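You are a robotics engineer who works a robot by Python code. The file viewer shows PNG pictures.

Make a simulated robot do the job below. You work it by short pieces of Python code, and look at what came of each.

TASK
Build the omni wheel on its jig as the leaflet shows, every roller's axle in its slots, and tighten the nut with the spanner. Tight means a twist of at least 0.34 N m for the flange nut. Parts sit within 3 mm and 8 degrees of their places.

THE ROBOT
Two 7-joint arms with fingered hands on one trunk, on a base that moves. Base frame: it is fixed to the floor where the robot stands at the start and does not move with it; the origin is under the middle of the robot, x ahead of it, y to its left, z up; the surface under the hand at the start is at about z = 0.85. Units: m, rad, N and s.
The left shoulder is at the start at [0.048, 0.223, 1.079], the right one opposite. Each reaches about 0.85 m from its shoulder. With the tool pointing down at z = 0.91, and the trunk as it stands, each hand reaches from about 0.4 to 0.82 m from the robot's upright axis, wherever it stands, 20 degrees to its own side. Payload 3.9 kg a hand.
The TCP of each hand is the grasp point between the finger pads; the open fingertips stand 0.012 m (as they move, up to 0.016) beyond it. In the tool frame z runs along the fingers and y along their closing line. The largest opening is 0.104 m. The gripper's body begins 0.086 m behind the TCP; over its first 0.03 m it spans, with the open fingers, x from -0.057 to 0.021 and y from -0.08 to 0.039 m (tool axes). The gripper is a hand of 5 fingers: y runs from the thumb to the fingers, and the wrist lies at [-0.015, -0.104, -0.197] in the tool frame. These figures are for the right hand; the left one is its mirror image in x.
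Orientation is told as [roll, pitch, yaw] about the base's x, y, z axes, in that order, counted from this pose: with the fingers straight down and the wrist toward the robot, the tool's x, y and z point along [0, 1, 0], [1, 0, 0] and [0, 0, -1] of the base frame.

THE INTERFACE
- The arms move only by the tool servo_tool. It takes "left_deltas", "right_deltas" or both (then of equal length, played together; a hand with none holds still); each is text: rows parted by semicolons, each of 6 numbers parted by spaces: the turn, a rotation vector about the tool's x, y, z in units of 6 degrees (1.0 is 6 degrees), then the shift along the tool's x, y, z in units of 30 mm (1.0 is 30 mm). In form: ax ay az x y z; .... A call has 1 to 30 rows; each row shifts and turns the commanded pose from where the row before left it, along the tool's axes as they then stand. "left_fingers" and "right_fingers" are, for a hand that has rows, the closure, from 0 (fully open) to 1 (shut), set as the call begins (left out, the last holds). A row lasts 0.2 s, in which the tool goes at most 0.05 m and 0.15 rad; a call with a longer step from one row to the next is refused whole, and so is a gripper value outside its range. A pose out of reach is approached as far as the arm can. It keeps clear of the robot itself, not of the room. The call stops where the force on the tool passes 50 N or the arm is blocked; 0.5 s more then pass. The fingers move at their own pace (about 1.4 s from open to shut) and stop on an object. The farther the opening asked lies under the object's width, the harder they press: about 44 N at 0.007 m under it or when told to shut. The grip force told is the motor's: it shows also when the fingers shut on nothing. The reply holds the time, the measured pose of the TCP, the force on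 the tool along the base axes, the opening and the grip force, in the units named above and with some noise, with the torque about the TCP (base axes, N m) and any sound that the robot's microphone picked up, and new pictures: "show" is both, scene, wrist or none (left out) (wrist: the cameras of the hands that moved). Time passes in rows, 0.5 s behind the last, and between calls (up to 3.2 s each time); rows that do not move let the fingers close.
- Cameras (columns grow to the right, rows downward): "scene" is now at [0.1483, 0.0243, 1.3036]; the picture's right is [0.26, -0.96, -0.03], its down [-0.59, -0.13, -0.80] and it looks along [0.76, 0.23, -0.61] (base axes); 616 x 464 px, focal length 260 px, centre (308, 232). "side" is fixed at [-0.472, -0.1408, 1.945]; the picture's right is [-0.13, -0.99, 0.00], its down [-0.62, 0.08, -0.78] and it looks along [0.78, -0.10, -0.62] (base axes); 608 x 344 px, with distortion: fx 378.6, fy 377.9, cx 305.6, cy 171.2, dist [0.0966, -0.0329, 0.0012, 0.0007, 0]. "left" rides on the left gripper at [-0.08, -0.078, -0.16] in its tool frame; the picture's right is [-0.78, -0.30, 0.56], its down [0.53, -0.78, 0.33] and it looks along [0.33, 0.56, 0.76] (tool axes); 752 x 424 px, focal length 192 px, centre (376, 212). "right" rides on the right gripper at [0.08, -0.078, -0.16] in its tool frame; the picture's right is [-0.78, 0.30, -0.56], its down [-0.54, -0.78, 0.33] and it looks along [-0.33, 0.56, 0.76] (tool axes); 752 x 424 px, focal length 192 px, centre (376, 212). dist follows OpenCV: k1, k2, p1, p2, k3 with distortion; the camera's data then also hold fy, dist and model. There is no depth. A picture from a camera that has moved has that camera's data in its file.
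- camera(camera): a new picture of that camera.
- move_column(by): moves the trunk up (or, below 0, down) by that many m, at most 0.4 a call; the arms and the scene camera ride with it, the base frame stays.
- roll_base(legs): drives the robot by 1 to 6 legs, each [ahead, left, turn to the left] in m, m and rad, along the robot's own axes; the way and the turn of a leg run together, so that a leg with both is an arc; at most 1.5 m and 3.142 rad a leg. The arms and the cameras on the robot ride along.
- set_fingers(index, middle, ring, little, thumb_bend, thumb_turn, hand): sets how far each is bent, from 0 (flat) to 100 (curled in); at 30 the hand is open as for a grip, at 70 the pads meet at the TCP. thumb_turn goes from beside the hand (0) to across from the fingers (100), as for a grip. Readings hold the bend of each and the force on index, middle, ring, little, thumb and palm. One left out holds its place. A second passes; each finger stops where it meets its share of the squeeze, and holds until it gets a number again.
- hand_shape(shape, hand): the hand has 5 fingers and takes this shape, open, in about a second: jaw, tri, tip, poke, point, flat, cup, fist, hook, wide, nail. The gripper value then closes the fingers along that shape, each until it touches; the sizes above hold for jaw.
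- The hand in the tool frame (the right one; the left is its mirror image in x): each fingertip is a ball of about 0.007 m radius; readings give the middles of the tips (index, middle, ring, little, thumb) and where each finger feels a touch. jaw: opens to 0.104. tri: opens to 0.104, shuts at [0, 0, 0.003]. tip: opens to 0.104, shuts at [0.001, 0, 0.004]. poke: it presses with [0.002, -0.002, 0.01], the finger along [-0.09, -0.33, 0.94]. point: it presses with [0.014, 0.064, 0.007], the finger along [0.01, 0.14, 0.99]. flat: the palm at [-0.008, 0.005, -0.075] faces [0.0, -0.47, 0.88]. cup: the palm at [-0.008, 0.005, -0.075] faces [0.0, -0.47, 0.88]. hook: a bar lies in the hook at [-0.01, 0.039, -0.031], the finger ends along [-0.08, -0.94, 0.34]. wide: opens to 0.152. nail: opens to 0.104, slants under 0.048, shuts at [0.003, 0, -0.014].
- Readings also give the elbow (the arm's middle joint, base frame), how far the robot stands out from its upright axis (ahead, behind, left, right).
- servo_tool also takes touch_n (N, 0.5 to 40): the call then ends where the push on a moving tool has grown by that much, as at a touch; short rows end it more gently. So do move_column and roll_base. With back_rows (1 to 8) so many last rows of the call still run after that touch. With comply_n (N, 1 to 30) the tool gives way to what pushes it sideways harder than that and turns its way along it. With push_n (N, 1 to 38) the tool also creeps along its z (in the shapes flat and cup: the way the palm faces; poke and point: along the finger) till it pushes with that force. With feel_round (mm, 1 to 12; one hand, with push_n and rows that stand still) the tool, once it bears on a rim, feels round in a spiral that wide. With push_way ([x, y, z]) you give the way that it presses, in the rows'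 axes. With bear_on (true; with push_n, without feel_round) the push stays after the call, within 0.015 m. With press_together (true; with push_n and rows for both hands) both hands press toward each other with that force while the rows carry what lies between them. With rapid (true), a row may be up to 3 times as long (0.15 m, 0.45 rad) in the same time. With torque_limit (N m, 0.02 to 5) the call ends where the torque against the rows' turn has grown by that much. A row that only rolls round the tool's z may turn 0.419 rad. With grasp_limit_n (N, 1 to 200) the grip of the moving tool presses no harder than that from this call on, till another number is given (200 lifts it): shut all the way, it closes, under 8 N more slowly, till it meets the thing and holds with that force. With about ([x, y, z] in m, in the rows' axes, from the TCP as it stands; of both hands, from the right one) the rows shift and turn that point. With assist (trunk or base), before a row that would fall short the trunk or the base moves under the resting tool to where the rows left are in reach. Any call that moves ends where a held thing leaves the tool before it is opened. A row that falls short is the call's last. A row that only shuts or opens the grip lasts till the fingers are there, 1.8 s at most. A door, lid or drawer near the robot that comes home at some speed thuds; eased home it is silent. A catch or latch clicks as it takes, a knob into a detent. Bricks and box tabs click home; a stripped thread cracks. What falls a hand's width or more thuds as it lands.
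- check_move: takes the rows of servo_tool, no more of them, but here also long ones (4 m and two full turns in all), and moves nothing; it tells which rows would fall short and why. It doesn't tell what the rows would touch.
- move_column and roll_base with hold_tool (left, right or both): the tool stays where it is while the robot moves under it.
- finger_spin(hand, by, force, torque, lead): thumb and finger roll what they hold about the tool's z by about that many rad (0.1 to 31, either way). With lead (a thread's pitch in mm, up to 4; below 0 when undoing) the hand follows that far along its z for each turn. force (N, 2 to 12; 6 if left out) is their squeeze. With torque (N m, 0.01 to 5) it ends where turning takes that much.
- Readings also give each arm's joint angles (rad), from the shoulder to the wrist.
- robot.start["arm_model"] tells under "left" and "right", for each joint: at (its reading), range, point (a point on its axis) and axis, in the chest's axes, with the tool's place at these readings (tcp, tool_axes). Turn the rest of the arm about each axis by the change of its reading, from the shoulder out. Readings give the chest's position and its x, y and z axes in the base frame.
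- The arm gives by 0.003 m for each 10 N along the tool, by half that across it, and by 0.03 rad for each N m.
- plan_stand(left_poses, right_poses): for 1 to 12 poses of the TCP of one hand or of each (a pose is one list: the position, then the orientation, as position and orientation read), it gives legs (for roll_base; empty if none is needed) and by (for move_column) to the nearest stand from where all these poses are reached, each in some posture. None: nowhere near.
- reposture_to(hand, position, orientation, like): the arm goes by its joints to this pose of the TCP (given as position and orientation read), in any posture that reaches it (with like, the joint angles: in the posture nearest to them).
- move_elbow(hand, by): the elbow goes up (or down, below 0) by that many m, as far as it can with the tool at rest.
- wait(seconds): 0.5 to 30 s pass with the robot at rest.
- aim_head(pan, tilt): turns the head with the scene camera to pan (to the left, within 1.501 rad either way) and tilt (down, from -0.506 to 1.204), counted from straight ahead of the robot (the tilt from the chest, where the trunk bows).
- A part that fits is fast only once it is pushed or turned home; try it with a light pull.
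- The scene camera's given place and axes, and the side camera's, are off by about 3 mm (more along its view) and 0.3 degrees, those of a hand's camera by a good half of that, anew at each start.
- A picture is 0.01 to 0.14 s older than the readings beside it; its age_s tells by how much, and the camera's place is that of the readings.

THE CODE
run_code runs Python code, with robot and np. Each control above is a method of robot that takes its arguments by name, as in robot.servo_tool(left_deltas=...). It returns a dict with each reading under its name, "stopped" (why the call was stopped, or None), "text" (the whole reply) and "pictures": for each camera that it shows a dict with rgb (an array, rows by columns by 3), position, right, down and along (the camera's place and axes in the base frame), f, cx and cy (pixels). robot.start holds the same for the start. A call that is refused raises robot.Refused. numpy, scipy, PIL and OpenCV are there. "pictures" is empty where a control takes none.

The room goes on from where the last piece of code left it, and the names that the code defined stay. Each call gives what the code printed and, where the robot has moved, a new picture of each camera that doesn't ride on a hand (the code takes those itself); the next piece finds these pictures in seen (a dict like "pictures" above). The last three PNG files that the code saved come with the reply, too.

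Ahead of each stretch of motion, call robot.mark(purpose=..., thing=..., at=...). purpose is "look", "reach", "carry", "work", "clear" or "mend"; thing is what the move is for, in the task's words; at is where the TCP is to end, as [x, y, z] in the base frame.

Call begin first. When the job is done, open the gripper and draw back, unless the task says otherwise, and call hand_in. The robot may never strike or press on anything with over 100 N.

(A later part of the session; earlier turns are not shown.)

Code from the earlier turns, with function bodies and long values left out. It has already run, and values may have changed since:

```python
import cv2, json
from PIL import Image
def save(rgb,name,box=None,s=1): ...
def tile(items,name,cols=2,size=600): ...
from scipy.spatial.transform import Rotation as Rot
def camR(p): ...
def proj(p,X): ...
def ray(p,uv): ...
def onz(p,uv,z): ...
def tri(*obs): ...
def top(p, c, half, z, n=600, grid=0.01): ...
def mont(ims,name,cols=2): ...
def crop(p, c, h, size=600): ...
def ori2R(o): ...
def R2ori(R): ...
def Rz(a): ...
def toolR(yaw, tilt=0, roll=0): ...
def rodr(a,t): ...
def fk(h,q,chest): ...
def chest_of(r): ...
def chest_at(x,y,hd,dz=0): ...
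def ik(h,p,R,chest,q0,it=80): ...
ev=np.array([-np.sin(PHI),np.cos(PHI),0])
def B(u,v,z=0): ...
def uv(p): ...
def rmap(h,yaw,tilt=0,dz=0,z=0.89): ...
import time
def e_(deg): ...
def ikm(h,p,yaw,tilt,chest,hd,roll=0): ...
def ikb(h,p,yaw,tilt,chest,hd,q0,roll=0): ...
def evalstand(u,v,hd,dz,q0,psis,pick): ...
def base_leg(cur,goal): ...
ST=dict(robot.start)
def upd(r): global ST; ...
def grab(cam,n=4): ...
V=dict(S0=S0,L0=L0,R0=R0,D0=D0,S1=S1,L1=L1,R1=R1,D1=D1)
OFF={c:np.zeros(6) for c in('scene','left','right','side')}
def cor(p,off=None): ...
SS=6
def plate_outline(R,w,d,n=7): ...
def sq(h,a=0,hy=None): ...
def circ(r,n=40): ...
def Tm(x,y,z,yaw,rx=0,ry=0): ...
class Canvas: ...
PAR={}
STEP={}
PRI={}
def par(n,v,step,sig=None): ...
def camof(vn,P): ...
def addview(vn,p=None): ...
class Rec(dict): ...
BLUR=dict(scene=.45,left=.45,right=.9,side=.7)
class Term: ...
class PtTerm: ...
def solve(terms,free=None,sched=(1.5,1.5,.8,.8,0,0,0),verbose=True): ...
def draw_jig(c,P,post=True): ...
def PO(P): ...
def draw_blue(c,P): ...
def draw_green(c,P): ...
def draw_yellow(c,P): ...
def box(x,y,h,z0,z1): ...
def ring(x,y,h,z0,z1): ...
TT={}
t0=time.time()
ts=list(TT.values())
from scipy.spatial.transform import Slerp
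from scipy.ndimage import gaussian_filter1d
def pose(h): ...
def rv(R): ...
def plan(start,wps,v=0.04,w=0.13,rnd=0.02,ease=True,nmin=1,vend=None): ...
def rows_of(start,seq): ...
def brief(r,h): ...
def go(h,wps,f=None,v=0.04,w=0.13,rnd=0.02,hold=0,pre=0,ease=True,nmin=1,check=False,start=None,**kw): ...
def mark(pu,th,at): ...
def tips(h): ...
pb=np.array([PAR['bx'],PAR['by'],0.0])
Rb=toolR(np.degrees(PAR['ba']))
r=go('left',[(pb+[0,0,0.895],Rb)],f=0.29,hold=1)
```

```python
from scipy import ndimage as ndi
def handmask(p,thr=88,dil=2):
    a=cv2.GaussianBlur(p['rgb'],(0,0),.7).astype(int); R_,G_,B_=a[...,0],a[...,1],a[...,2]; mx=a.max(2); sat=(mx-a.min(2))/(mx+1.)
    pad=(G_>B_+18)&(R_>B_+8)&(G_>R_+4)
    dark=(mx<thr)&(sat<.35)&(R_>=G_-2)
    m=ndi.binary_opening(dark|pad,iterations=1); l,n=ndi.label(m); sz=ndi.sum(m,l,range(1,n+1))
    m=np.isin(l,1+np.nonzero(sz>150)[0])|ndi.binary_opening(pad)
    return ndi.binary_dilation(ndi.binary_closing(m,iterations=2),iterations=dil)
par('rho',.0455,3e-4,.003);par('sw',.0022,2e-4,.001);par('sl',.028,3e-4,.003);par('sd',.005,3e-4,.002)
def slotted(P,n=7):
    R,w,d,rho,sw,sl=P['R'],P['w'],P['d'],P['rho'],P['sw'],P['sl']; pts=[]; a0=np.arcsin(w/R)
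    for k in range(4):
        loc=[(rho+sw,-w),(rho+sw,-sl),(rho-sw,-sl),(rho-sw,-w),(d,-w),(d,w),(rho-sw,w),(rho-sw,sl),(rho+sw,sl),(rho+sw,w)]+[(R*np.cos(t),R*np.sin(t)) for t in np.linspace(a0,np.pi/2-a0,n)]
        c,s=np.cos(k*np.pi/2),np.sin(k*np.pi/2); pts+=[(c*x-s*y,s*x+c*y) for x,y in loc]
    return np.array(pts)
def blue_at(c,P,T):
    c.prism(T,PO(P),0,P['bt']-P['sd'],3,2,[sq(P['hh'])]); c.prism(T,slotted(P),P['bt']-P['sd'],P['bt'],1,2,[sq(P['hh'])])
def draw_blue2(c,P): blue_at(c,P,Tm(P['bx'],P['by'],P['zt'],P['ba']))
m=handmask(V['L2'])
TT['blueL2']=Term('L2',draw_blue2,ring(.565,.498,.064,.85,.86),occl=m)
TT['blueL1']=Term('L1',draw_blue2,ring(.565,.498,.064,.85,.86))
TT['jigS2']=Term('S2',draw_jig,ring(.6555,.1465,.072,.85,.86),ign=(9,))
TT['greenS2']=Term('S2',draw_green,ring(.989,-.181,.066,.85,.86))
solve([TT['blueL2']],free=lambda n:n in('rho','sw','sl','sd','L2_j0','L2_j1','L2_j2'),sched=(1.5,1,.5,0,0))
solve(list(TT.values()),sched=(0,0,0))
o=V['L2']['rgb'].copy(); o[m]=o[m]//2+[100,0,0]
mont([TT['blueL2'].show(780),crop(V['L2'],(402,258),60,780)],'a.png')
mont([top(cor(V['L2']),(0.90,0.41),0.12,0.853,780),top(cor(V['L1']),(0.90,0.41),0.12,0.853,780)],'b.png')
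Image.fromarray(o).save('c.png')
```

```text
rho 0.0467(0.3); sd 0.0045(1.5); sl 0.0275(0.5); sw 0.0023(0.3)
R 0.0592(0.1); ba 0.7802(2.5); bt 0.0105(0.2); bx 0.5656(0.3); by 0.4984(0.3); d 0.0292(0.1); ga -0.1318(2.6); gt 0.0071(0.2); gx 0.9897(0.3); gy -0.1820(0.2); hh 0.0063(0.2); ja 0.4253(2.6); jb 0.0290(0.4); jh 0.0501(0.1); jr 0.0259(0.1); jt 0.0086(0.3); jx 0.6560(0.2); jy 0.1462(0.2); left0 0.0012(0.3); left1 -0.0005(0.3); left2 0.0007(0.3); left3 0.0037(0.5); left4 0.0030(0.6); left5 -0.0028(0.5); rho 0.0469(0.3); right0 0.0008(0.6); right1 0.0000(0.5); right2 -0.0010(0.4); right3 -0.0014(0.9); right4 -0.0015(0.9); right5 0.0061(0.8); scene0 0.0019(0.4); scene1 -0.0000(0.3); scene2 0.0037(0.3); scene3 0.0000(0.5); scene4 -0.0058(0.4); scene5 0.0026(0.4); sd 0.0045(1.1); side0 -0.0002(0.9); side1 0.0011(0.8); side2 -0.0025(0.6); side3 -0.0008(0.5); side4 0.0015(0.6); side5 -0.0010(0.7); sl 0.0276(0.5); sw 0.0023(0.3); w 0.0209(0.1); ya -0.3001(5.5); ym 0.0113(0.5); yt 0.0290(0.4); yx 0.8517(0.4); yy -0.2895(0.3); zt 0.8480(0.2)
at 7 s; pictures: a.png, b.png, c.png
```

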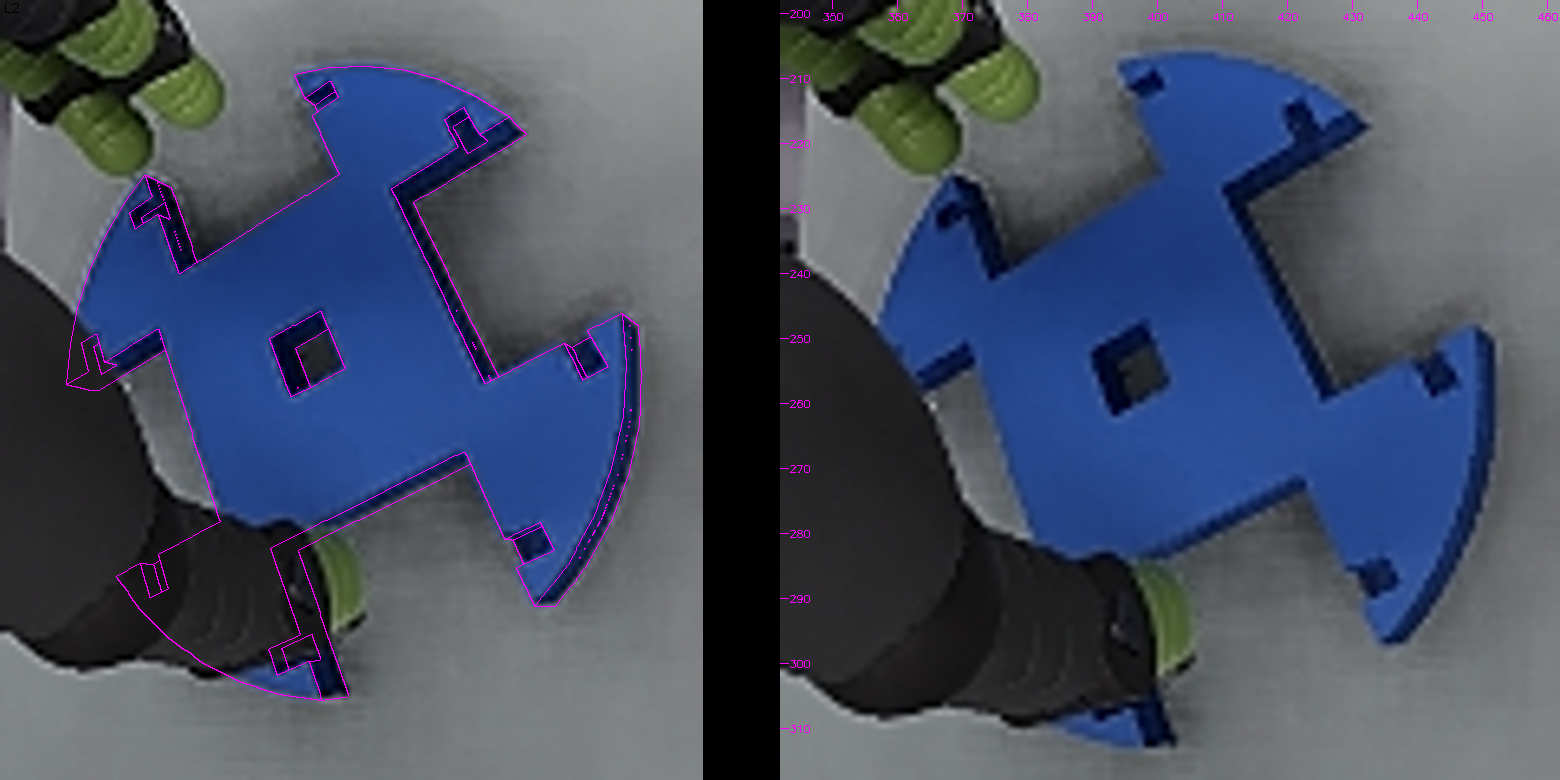

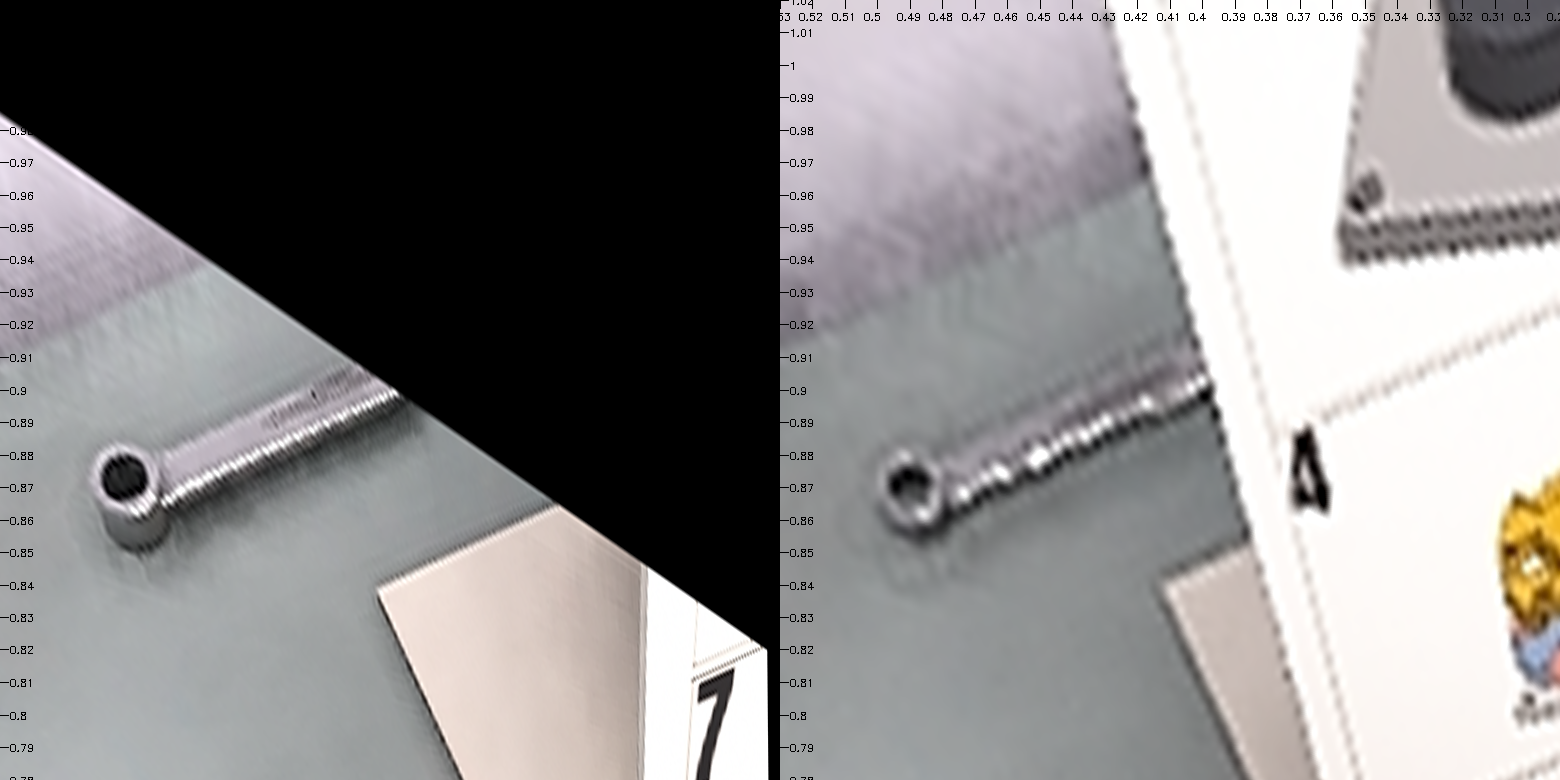

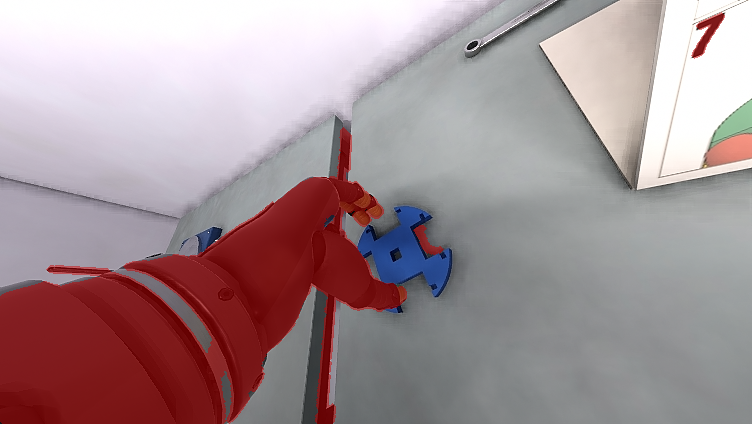

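```python
pb=np.array([PAR['bx'],PAR['by'],0.0]); Rb=toolR(np.degrees(PAR['ba']))
r=go('left',[(pb+[0,0,0.8612],Rb)],v=0.015,hold=1)
def grip(h,f,n=1,**kw):
    r=upd(robot.servo_tool(**{h+'_deltas':'; '.join(['0 0 0 0 0 0']*n),h+'_fingers':float(f)},**kw)); brief(r,h); print('   tips',tips(h)[[0,1,4]].tolist()); return r
if abs(ST['left_contact_force'][2])<4:
    r=grip('left',1.0,grasp_limit_n=16)
addview('L3',grab('left',4))
mont([crop(V['L3'],(390,250),70,780)],'a.png',1)
```

```text
t 8.8 stop None | p [0.5639 0.4975 0.8638] uv [0.7159 0.2301] ori [ 0.   0.1 44.7] | F [-0.5, -0.6, 0.5] T [-0.01, 0.0, 0.0] w 0.0746 g 0.0 ff [0.0, 0.0, 0.0, 0.1, 0.0, 0.0]
   > left joints allow a turn about the tool's z of: [2.443, -2.269]
   err mm [-1.7 -0.9  2.6] deg [-0.08  0.08 -0.01] q [1.281, 0.983, -1.065, 1.721, 0.82, -1.403, 1.014]
t 10.5 stop None | p [0.564  0.4977 0.8639] uv [0.7161 0.2303] ori [-0.1  0.1 44.7] | F [-0.7, 0.9, 0.5] T [0.02, -0.02, 0.03] w 0.0516 g 16.2 ff [7.7, 7.7, 0.1, 0.0, 15.4, 0.0]
   > left_mean force: [-0.02, -0.03, -0.2]
   > left_touch: [[-0.0088, 0.0277, 0.004], [0.0083, 0.028, 0.0036], -, -, [0.0003, -0.0301, 0.0036]]
   > right_mean force: [0.06, -0.01, 0.08]
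   > left joints allow a turn about the tool's z of: [2.443, -2.269]
   tips [[-0.0084, 0.0321, 0.0047], [0.0075, 0.0311, 0.0036], [0.0, -0.0353, 0.0038]]
at 11 s; pictures: scene, side, a.png
```

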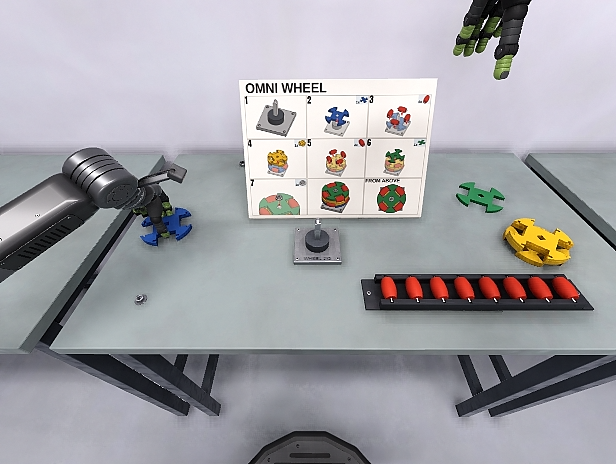

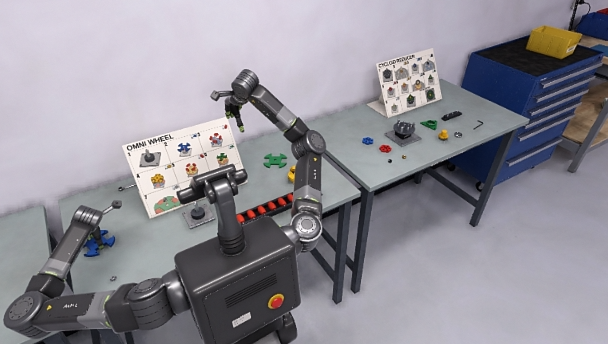

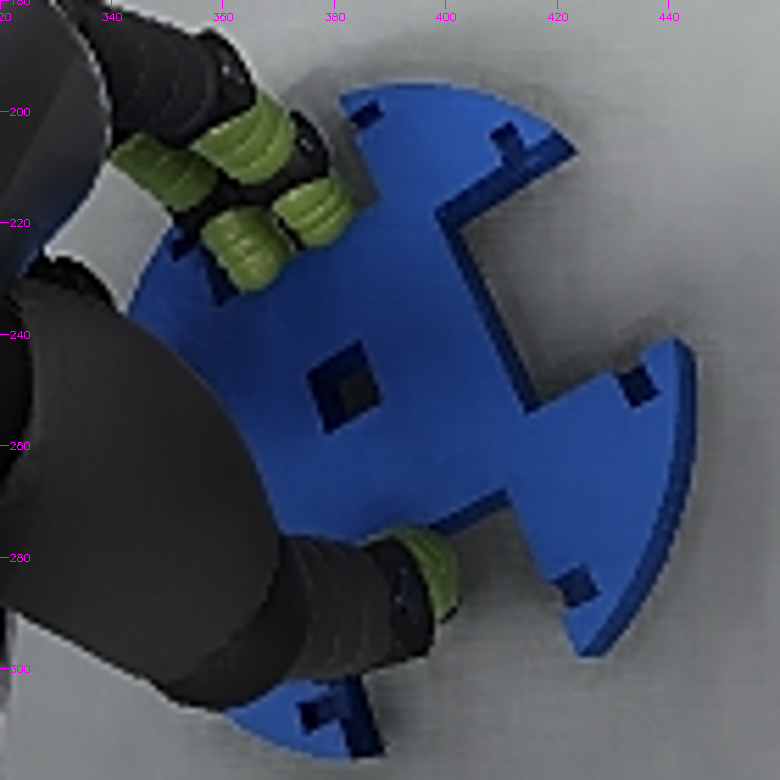

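```python
# camera mount from the start pictures
MNT={}
for h,p in(('left',robot.start['pictures']['left']),('right',robot.start['pictures']['right'])):
    Rt=ori2R(robot.start[h+'_orientation']); MNT[h]=(Rt.T@(p['position']-robot.start[h+'_position']),camR(p)@Rt); print(h,MNT[h][0].round(4),MNT[h][1].round(4))
def tcp_of(p):
    p=p.get('raw',p); t,M=MNT[p['cam']]; Rt=camR(p).T@M; return p['position']-Rt@t,Rt
for k in('L1','L2','L3'): a,b=tcp_of(V[k]); print(k,a.round(4),np.degrees(R2ori(b)).round(2))
print(ST['chest position'],ST['chest axes'],V['S1']['position'],V['S2']['position'],grab('scene',1)['position'])
def handmask(p,thr=72,dil=2):
    a=cv2.GaussianBlur(p['rgb'],(0,0),.7).astype(int); R_,G_,B_=a[...,0],a[...,1],a[...,2]; mx=a.max(2); sat=(mx-a.min(2))/(mx+1.)
    pad=(G_>B_+15)&(R_>B_+6)&(G_>R_+4)
    dark=(mx<thr)&(sat<.35)&(R_>=G_-2)
    m=ndi.binary_opening(dark|pad,iterations=1); l,n=ndi.label(m); sz=ndi.sum(m,l,range(1,n+1))
    m=np.isin(l,1+np.nonzero(sz>400)[0])|ndi.binary_opening(pad)
    return ndi.binary_dilation(ndi.binary_closing(m,iterations=2),iterations=dil)
def held(pref,T):
    t,R=T; 
    for n,v in zip('xyz',t): par(pref+n,v,3e-4)
    par(pref+'a',np.arctan2(R[1,0],R[0,0]),6e-3); par(pref+'r',0,8e-3,.05); par(pref+'s',0,8e-3,.05)
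def TH(P,pref): return Tm(*[P[pref+n] for n in 'xyzars'])
held('h3',Tm(PAR['bx'],PAR['by'],PAR['zt'],PAR['ba']))
t=Term('L3',lambda c,P:blue_at(c,P,TH(P,'h3')),ring(.565,.498,.064,.85,.86),occl=handmask(V['L3']))
solve([t],free=lambda n:n.startswith('h3'))
mont([t.show(700)],'a.png',1)
```

```text
left [-0.0787 -0.077  -0.1587] [[-0.7747 -0.2957  0.5589]
 [ 0.5361 -0.7758  0.3328]
 [ 0.3352  0.5575  0.7595]]
right [ 0.0811 -0.0774 -0.1589] [[-0.7752  0.2981 -0.557 ]
 [-0.5371 -0.7752  0.3326]
 [-0.3327  0.557   0.761 ]]
L1 [0.5217 0.4342 1.1726] [-0.08  0.24 24.3 ]
L2 [0.5651 0.4966 0.896 ] [-0.24  0.18 44.83]
L3 [0.5647 0.4959 0.8641] [-0.2   0.19 44.64]
[0.1819, -0.0485, 1.0863] [[0.9038, 0.4078, -0.1298], [-0.4114, 0.9115, -0.0005], [0.1181, 0.0539, 0.9915]] [0.3056 0.0082 1.2899] [0.3037 0.0075 1.2932] [0.3038 0.0077 1.2932]
h3a 0.7841(6.7); h3r 0.0080(12.2); h3s -0.0030(11.8); h3x 0.5652(0.2); h3y 0.4963(0.4); h3z 0.8489(0.6)
at 11 s; pictures: a.png
```

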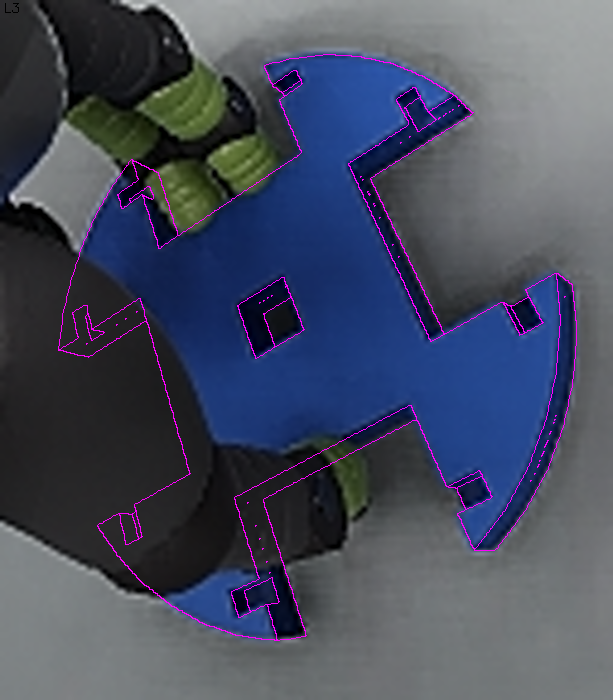

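```python
for k in('R0','R1'): a,b=tcp_of(V[k]); print(k,a.round(4),np.degrees(R2ori(b)).round(2))
for h in('left','right'):
    for i in range(2):
        rr=robot.camera(camera=h); p=dict(rr['pictures'][h]); p['cam']=h; a,b=tcp_of(p); print(h,'cam',a.round(4),np.degrees(R2ori(b)).round(2),p['age_s'],rr['text'],rr['taken'])
    print(h,'read',ST[h+'_position'],np.degrees(ST[h+'_orientation']).round(2))
    a,b,_,_=fk(h,ST[h+'_joint angles'],chest_of(ST)); print(h,'fk',a.round(4),np.degrees(R2ori(b)).round(2))
print(r['text'])
```

```text
R0 [ 0.5675 -0.2364  1.1955] [ 0.    0.11 -0.06]
R1 [ 0.7889 -0.0337  1.1969] [-0.04  0.11 24.12]
left cam [0.5647 0.4959 0.8641] [-0.2   0.19 44.64] 0.036 taken 
left cam [0.5647 0.4959 0.8641] [-0.2   0.19 44.64] 0.036 taken 
left read [0.564, 0.4977, 0.8639] [-0.11  0.11 44.69]
left fk [0.5626 0.4967 0.8647] [-7.000e-02 -2.000e-02  4.475e+01]
right cam [ 0.7888 -0.0336  1.197 ] [-0.06  0.11 24.12] 0.052 taken 
right cam [ 0.7888 -0.0336  1.197 ] [-0.06  0.11 24.12] 0.052 taken 
right read [0.7883, -0.0335, 1.1955] [ 0.    0.06 24.29]
right fk [ 0.7865 -0.0353  1.1974] [-3.000e-02 -2.000e-02  2.429e+01]
time: 10.5
left_position: [0.564, 0.4977, 0.8639]
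left_orientation: [-0.002, 0.002, 0.78]
left_contact_force: [-0.7, 0.9, 0.5]
left_mean force: [-0.02, -0.03, -0.2]
left_torque: [0.02, -0.02, 0.03]
left_gripper_width: 0.0516
left_gripper_force: 16.2
left_shape: tri
left_bend: [51.0, 51.0, 98.0, 99.0, 51.0, 100.0]
left_finger forces: [7.7, 7.7, 0.1, 0.0, 15.4, 0.0]
left_fingertips: [[-0.0084, 0.0321, 0.0047], [0.0075, 0.0311, 0.0036], [0.0251, -0.0074, -0.0595], [0.0355, -0.0066, -0.0661], [0.0, -0.0353, 0.0038]]
left_touch: [[-0.0088, 0.0277, 0.004], [0.0083, 0.028, 0.0036], -, -, [0.0003, -0.0301, 0.0036]]
left_joint angles: [1.281, 0.983, -1.063, 1.721, 0.82, -1.403, 1.014]
left_elbow: [0.1834, 0.4841, 1.0092]
right_position: [0.7883, -0.0335, 1.1955]
right_orientation: [0.0, 0.001, 0.424]
right_contact_force: [0.3, 0.1, 0.4]
right_mean force: [0.06, -0.01, 0.08]
right_torque: [-0.02, 0.0, 0.02]
right_gripper_width: 0.1035
right_gripper_force: 0.0
right_shape: jaw
right_bend: [30.0, 30.0, 30.0, 30.0, 30.0, 97.0]
right_finger forces: [0.0, 0.1, 0.0, 0.1, 0.1, 0.1]
right_fingertips: [[0.0054, 0.0581, 0.0033], [-0.0106, 0.0596, 0.0042], [-0.0285, 0.0594, -0.0002], [-0.0436, 0.0575, -0.0188], [0.0003, -0.0591, 0.0026]]
right_joint angles: [2.03, 0.62, -1.023, 1.333, -1.916, 1.847, -2.548]
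right_elbow: [0.6163, -0.2926, 1.1818]
left joints allow a turn about the tool's z of: [2.443, -2.269]
trunk travel left (down, up): [-0.2, 0.191]
robot x, y, heading: [0.1705, -0.0537, 0.419]
stands out: [0.645, 0.413, 0.563, 0.478]
chest position: [0.1819, -0.0485, 1.0863]
chest axes: [[0.9038, 0.4078, -0.1298], [-0.4114, 0.9115, -0.0005], [0.1181, 0.0539, 0.9915]]
head pan, tilt: [0.002, 0.681]
at 11 s; pictures: none, as the robot has not moved
```

```python
def cpose(h):
    p=dict(robot.camera(camera=h)['pictures'][h]); p['cam']=h; return tcp_of(p)
def mul(A,Bb): return (A[0]+A[1]@Bb[0],A[1]@Bb[1])
def inv(A): return (-A[1].T@A[0],A[1].T)
LOG=[]
def go(h,wps,f=None,v=0.04,w=0.13,rnd=0.02,hold=0,pre=0,ease=True,nmin=1,check=False,start=None,**kw):
    st=start or cpose(h); rd0=pose(h); seq=plan(st,wps,v,w,rnd,ease,nmin); seq=[st]*pre+seq+[seq[-1]]*hold
    a={h+'_deltas':rows_of(st,seq)}
    if check: r=robot.check_move(**a); print(len(seq),'rows:',r['text']); return r
    if f is not None: a[h+'_fingers']=float(f)
    r=upd(robot.servo_tool(**a,**kw)); brief(r,h)
    p,R=cpose(h); rd=pose(h); LOG.append((h,st,seq[-1],(p,R),rd0,rd))
    print('   cam',p.round(4),'err mm',((p-seq[-1][0])*1e3).round(1),'deg',np.degrees(rv(R@seq[-1][1].T)).round(2),'| read err',((rd[0]-rd0[0]-seq[-1][0]+st[0])*1e3).round(1),'cam-read',((p-rd[0])*1e3).round(1),'q',ST[h+'_joint angles'])
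    return r
G=mul(inv(tcp_of(V['L3'])),TH(PAR,'h3')); print(G[0])
def tcp_for(G,T): return mul(T,inv(G))
tg=tcp_for(G,Tm(PAR['jx'],PAR['jy'],0.938,PAR['ja']))
p0,R0_=cpose('left')
mark('carry','blue plate',tcp_for(G,Tm(PAR['jx'],PAR['jy'],0.877,PAR['ja']))[0])
wp=[(p0+[0,0,0.05],R0_),(0.5*(p0+tg[0])*[1,1,0]+[0,0,0.965],None),(tg[0]+0.05*ev+[0,0,0.018],tg[1]),tg]
wp[1]=(wp[1][0],toolR(35))
r=go('left',wp,v=0.035,hold=1,rnd=0.03)
addview('L4',grab('left',4)); addview('S4',grab('scene',4))
mont([crop(V['L4'],(390,250),70,780),crop(V['S4'],(318,215),50,780)],'a.png',2)
```

```text
[1.71405384e-05 6.37987598e-04 1.52550091e-02]
t 14.4 stop None | p [0.6551 0.1466 0.9476] uv [ 0.659  -0.1279] ori [ 0.1  0.3 24.2] | F [0.3, 0.9, -0.4] T [-0.02, 0.0, 0.0] w 0.0511 g 16.4 ff [7.6, 7.8, 0.0, 0.0, 15.4, 0.1]
   > left_touch: [[-0.0088, 0.0268, 0.0042], [0.0086, 0.0267, 0.0039], -, -, [0.0001, -0.0308, 0.0027]]
   > left joints allow a turn about the tool's z of: [2.618, -1.92]
   cam [0.655  0.1452 0.9486] err mm [-0.5 -0.9 -4.6] deg [0.47 0.1  0.34] | read err [ 0.3 -1.3 -5.4] cam-read [-0.1 -1.4  1. ] q [1.573, 0.229, -1.194, 1.747, 0.84, -1.806, 1.279]
at 14 s; pictures: scene, side, a.png
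```

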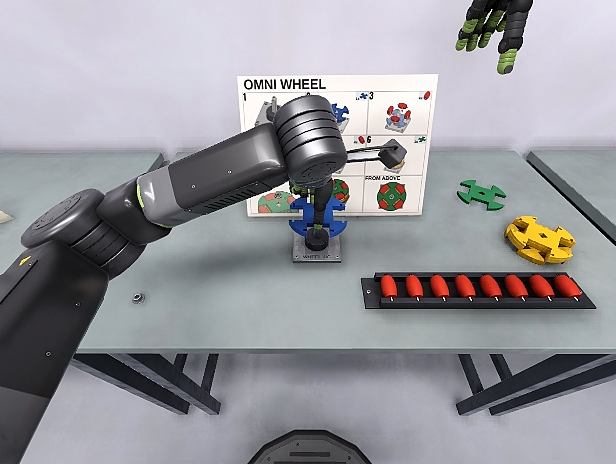

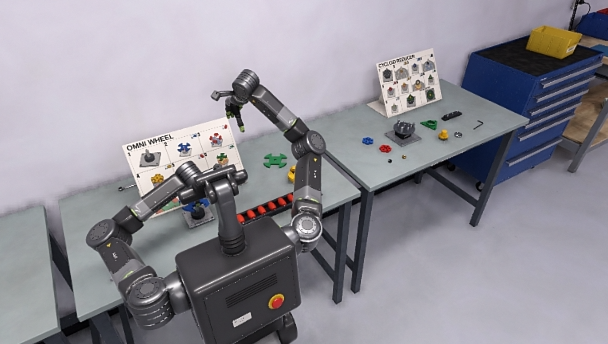

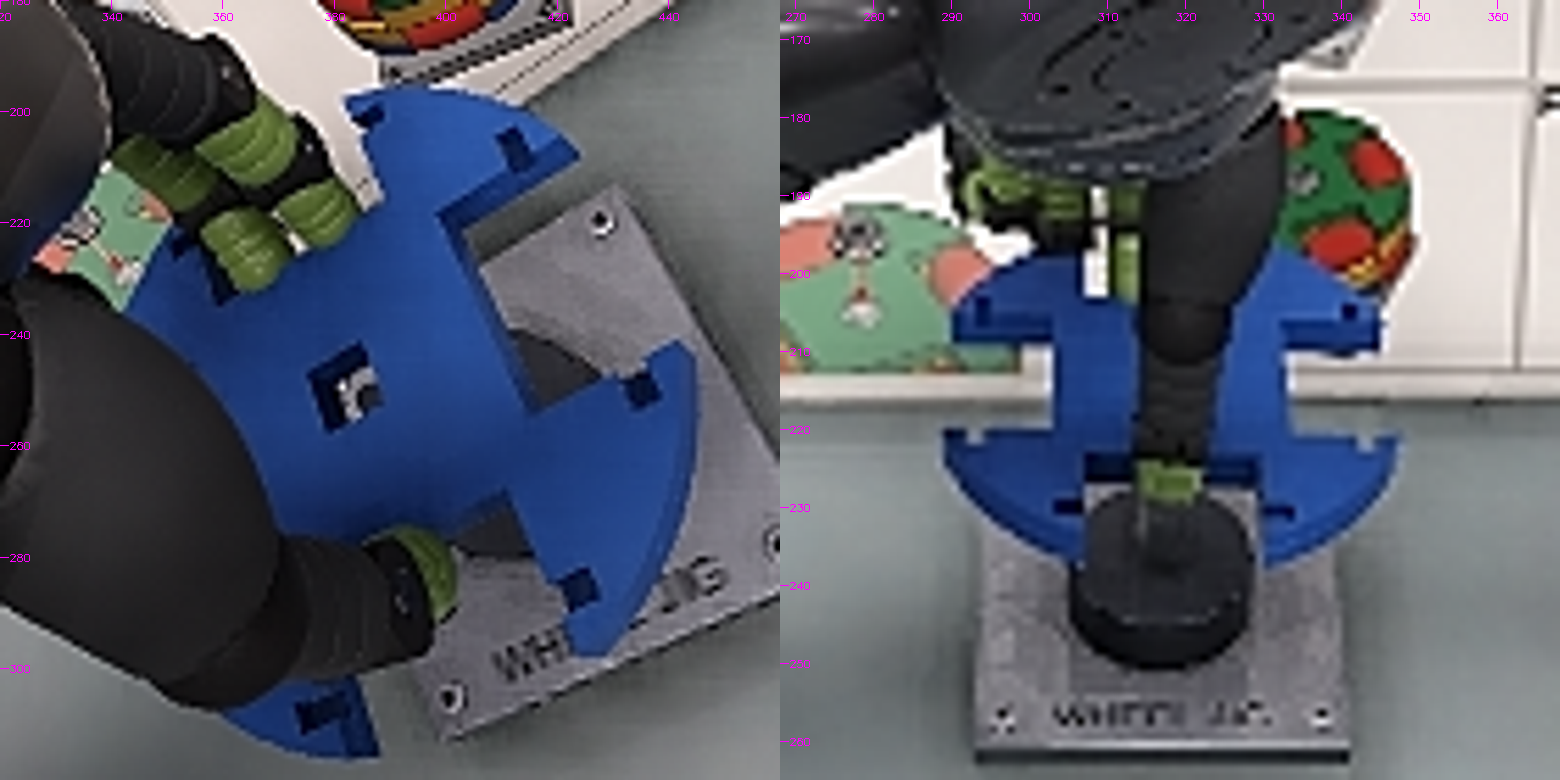

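```python
print(ST['chest position'],ST['chest axes'][0])
held('h4',mul(tcp_of(V['L4']),G))
def d4(c,P):
    T=Tm(P['jx'],P['jy'],P['zt'],P['ja'])
    c.prism(T,sq(P['jh']),0,P['jt'],4,5); c.prism(T,circ(P['jr']),P['jt'],P['jb'],6,7); c.prism(T,sq(.006),P['jb'],.08,9,9)
    blue_at(c,P,TH(P,'h4'))
def leafmask(p):
    c=Canvas(cor(p),np.array([0,0,p['rgb'].shape[1],p['rgb'].shape[0]])); X=np.array([(0.6668,0.333,0.849),(0.8476,-0.0508,0.849),(0.8476+.03,-0.0508+.013,0.91),(0.6668+.03,0.333+.013,0.91)])
    c.poly([X],1); return c.im[SS//2::SS,SS//2::SS]>0
def padmask(p):
    a=cv2.GaussianBlur(p['rgb'],(0,0),.7).astype(int); R_,G_,B_=a[...,0],a[...,1],a[...,2]
    return ndi.binary_dilation(ndi.binary_opening((G_>B_+15)&(R_>B_+6)&(G_>R_+4)),iterations=2)
def polymask(p,*polys):
    m=np.zeros(p['rgb'].shape[:2],np.uint8)
    for q in polys: cv2.fillPoly(m,[np.array(q,np.int32)],1)
    return m>0
mL=polymask(V['L4'],[(300,170),(345,170),(366,186),(387,215),(372,236),(358,238),(345,225),(345,235),(362,255),(372,274),(398,272),(405,288),(398,301),(362,311),(300,300)])
t4=Term('L4',d4,ring(.656,.146,.073,.85,.86)+ring(.656,.146,.064,.933,.944),occl=mL|ndi.binary_dilation(leafmask(V['L4']),iterations=2),ign=(9,))
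for i in range(3): PRI['L4_j%d'%i]=(0,.0015)
solve([t4],free=lambda n:n.startswith('h4') or n.startswith('L4_j'),sched=(1,1,.5,0,0))
print([round(PAR['L4_j%d'%i],4) for i in range(3)],(np.array([PAR['L4_j%d'%i] for i in range(3)])@camR(V['L4'])).round(4))
print('hole-jig mm',1e3*(PAR['h4x']-PAR['jx']),1e3*(PAR['h4y']-PAR['jy']),'deg',np.degrees(PAR['h4a']-PAR['ja']))
mont([t4.show(900)],'a.png',1)
```

```text
[0.1848, -0.0481, 1.0825] [0.9031, 0.4077, -0.1351]
h4a 0.4239(6.5); h4r 0.0414(18.6); h4s 0.0128(15.0); h4x 0.6557(0.3); h4y 0.1452(0.4); h4z 0.9335(0.9)
[np.float64(0.0004), np.float64(-0.0004), np.float64(-0.0003)] [ 0.0003 -0.0006  0.0001]
hole-jig mm -0.28520609920779094 -0.999725641393362 deg -0.07896523280834833
at 14 s; pictures: a.png
```

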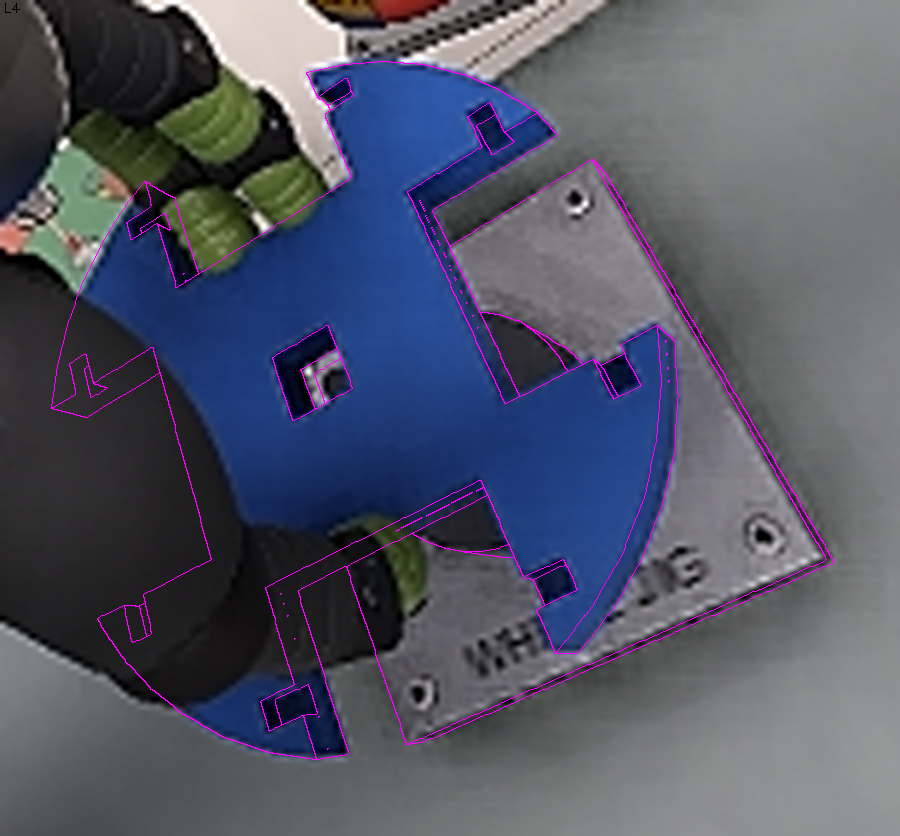

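```python
def run(h,seq,f=None,start=None,**kw):
    st=start or cpose(h); rd0=pose(h); a={h+'_deltas':rows_of(st,seq)}
    if f is not None: a[h+'_fingers']=float(f)
    r=upd(robot.servo_tool(**a,**kw)); brief(r,h)
    p,R=cpose(h); rd=pose(h); LOG.append((h,st,seq[-1],(p,R),rd0,rd))
    print('   cam',p.round(4),'err mm',((p-seq[-1][0])*1e3).round(1),'deg',np.degrees(rv(R@seq[-1][1].T)).round(2),'| cam-read',((p-rd[0])*1e3).round(1),'chest',ST['chest position'])
    return r
p0,R0_=cpose('left')
p1=p0+[PAR['jx']-PAR['h4x'],PAR['jy']-PAR['h4y'],0]
dz=np.cumsum([.001,.003,.003,.002,.002,.002,.002,.002,.003,.004]+[.005]*5+[.004,.003,.002,.002,.002,.002])
print(PAR['h4z']-dz[-1])
seq=[(p1-[0,0,d],R0_) for d in dz]
r=run('left',seq,touch_n=4)
addview('L5',grab('left',4)); addview('S5',grab('scene',4))
mont([crop(V['L5'],(390,250),70,780),crop(V['S5'],(318,225),50,780)],'a.png',2)
```

```text
0.8695094752950585
t 16.6 stop stopped in row 8 (left hand): the force on the tool changed by as much as was asked; the commanded pose now lies on the row's line, as far along as the tool got | p [0.6566 0.1493 0.9351] uv [ 0.6615 -0.1261] ori [ 0.1  0.3 24.2] | F [-0.4, -1.1, -1.2] T [0.02, -0.02, 0.02] w 0.0505 g 15.6 ff [7.7, 7.7, 0.1, 0.0, 15.9, 0.0]
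   > left_touch: [[-0.0097, 0.027, 0.0039], [0.0074, 0.0271, 0.0044], -, -, [0.0001, -0.0305, 0.0028]]
   > left joints allow a turn about the tool's z of: [2.793, -1.92]
   > stopped in row 8 (left hand): the force on the tool changed by as much as was asked; the commanded pose now lies on the row's line, as far along as the tool got
   cam [0.6547 0.1481 0.9364] err mm [-0.6  1.9 51.8] deg [ 0.05 -0.14  0.05] | cam-read [-1.9 -1.2  1.3] chest [0.1848, -0.0484, 1.0825]
at 17 s; pictures: scene, side, a.png
```

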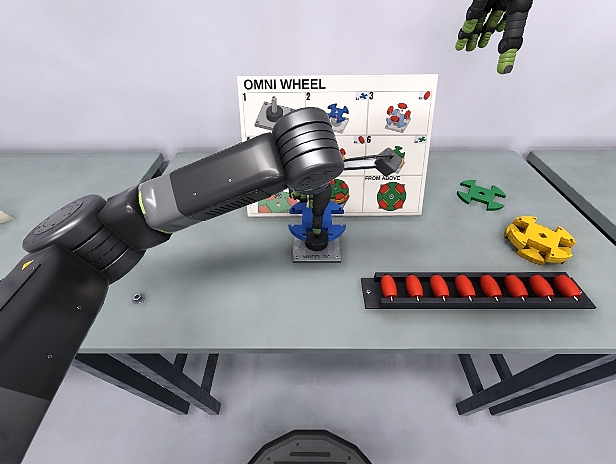

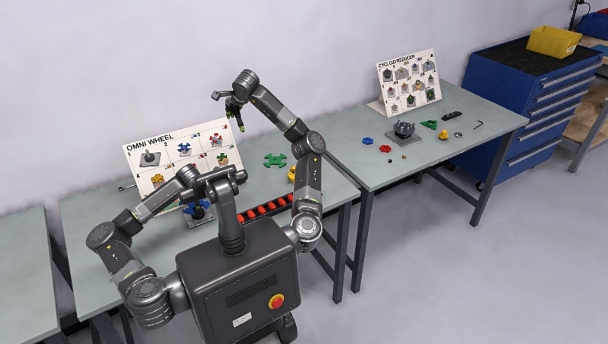

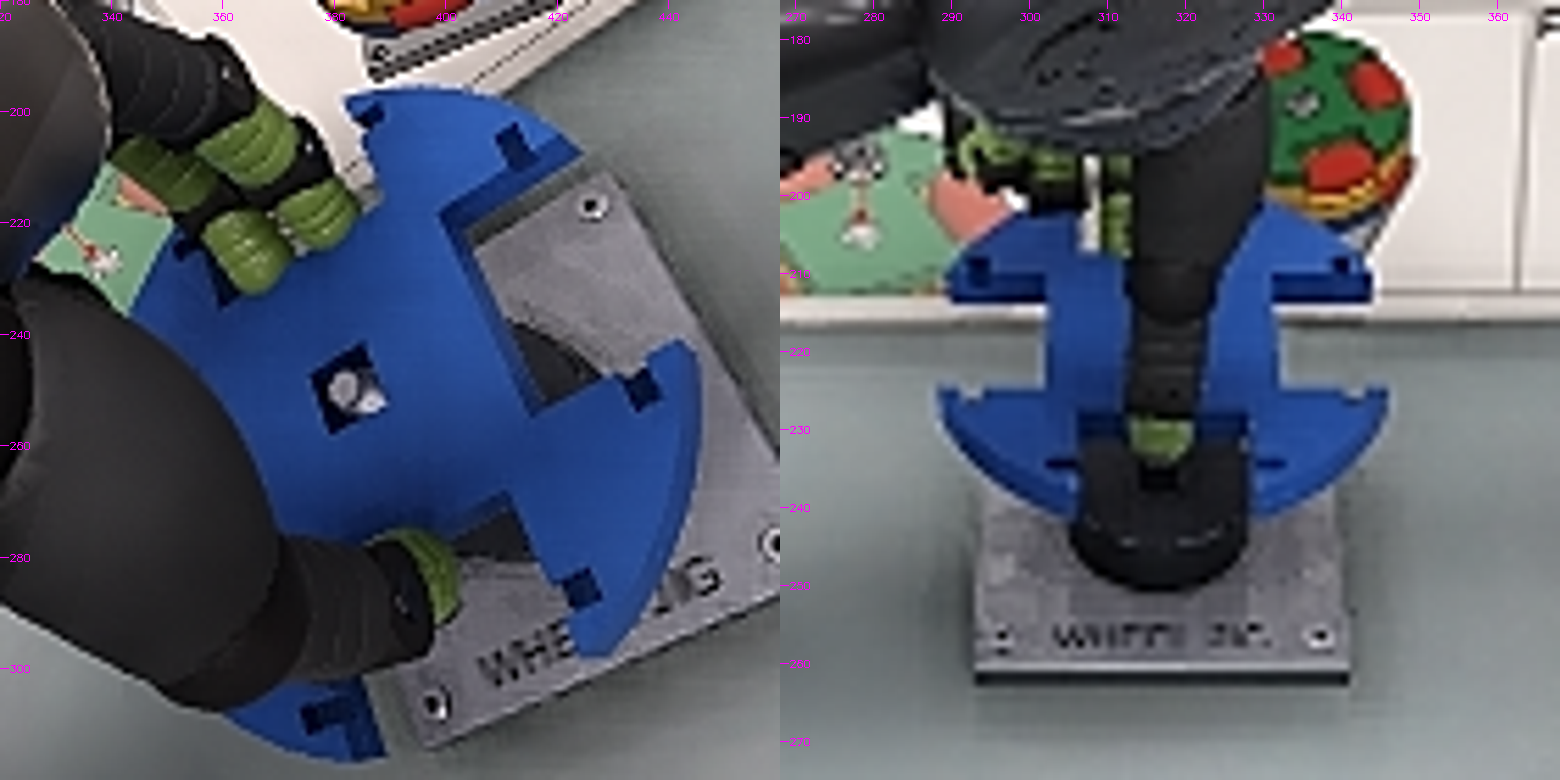

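```python
def jig_at(c,P):
    T=Tm(P['jx'],P['jy'],P['zt'],P['ja'])
    c.prism(T,sq(P['jh']),0,P['jt'],4,5); c.prism(T,circ(P['jr']),P['jt'],P['jb'],6,7); c.prism(T,sq(.006),P['jb'],.08,9,9)
def fit_blue_held(vn,pref):
    T0=mul(tcp_of(V[vn]),G); held(pref,T0)
    def d(c,P): jig_at(c,P); blue_at(c,P,TH(P,pref))
    t=Term(vn,d,ring(.656,.146,.073,.85,.86)+ring(.656,.146,.064,T0[0][2],T0[0][2]+.01),occl=mL|ndi.binary_dilation(leafmask(V[vn]),iterations=2),ign=(9,))
    for i in range(3): PRI['%s_j%d'%(vn,i)]=(0,.0015)
    solve([t],free=lambda n:n.startswith(pref) or n.startswith(vn+'_j'),sched=(1,1,.5,0,0))
    print('cam shift mm',(np.array([PAR['%s_j%d'%(vn,i)] for i in range(3)])@camR(V[vn])*1e3).round(1))
    print('hole-jig mm',1e3*(PAR[pref+'x']-PAR['jx']),1e3*(PAR[pref+'y']-PAR['jy']),'deg',np.degrees(PAR[pref+'a']-PAR['ja']))
    return t
t5=fit_blue_held('L5','h5'); mont([t5.show(900)],'a.png',1)
print(ST['left_joint angles'])
```

```text
h5a 0.4285(6.1); h5r 0.0202(17.3); h5s 0.0100(14.7); h5x 0.6557(0.3); h5y 0.1465(0.4); h5z 0.9216(0.9)
cam shift mm [ 0.8 -1.4  0.2]
hole-jig mm -0.23650655982332403 0.3170049764083249 deg 0.1841697437672204
[1.548, 0.239, -1.206, 1.754, 0.819, -1.789, 1.281]
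at 17 s; pictures: a.png
```

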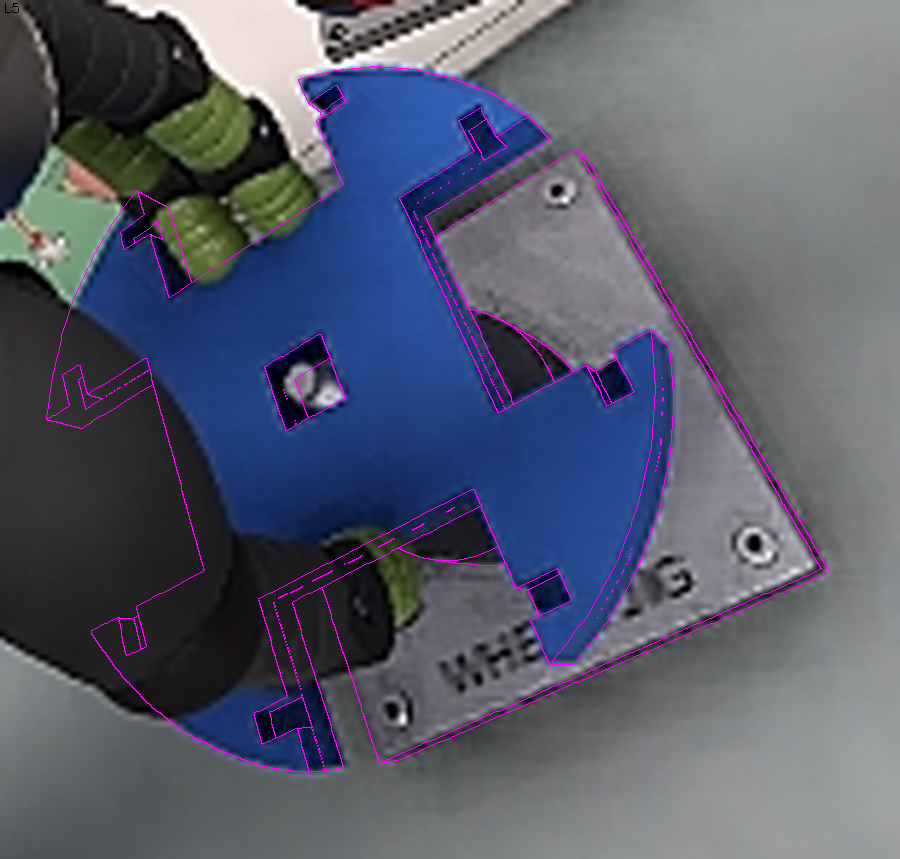

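```python
def still(h,n=5,f=None,**kw):
    a={h+'_deltas':'; '.join(['0 0 0 0 0 0']*n)}
    if f is not None: a[h+'_fingers']=float(f)
    r=upd(robot.servo_tool(**a,**kw)); brief(r,h); print('   cam',cpose(h)[0].round(4)); return r
mark('work','blue plate',[0.656,0.146,0.892])
r=still('left',5,push_n=6,feel_round=2)
addview('L6',grab('left',4)); addview('S6',grab('scene',4))
mont([crop(V['L6'],(390,250),70,780),crop(V['S6'],(318,225),50,780)],'a.png',2)
```

```text
t 41.0 stop None | p [0.6558 0.1494 0.892 ] uv [ 0.6608 -0.1256] ori [ 0.2  0.3 24.4] | F [-0.6, -0.9, 0.2] T [0.03, -0.03, 0.01] w 0.0505 g 16.3 ff [7.1, 8.2, 0.0, 0.0, 16.5, 0.0]
   > left_mean force: [0.0, -1.75, 2.39]
   > left_touch: [[-0.0085, 0.0264, 0.0041], [0.0092, 0.0277, 0.0041], -, -, [0.0013, -0.0314, 0.0033]]
   > right_mean force: [-0.01, -0.01, 0.03]
   > left joints allow a turn about the tool's z of: [2.793, -2.094]
   > the left tool went since the first touch: [0.0001, -0.0002, -0.0001]
   cam [0.6571 0.1462 0.8923]
at 41 s; pictures: scene, side, a.png
```

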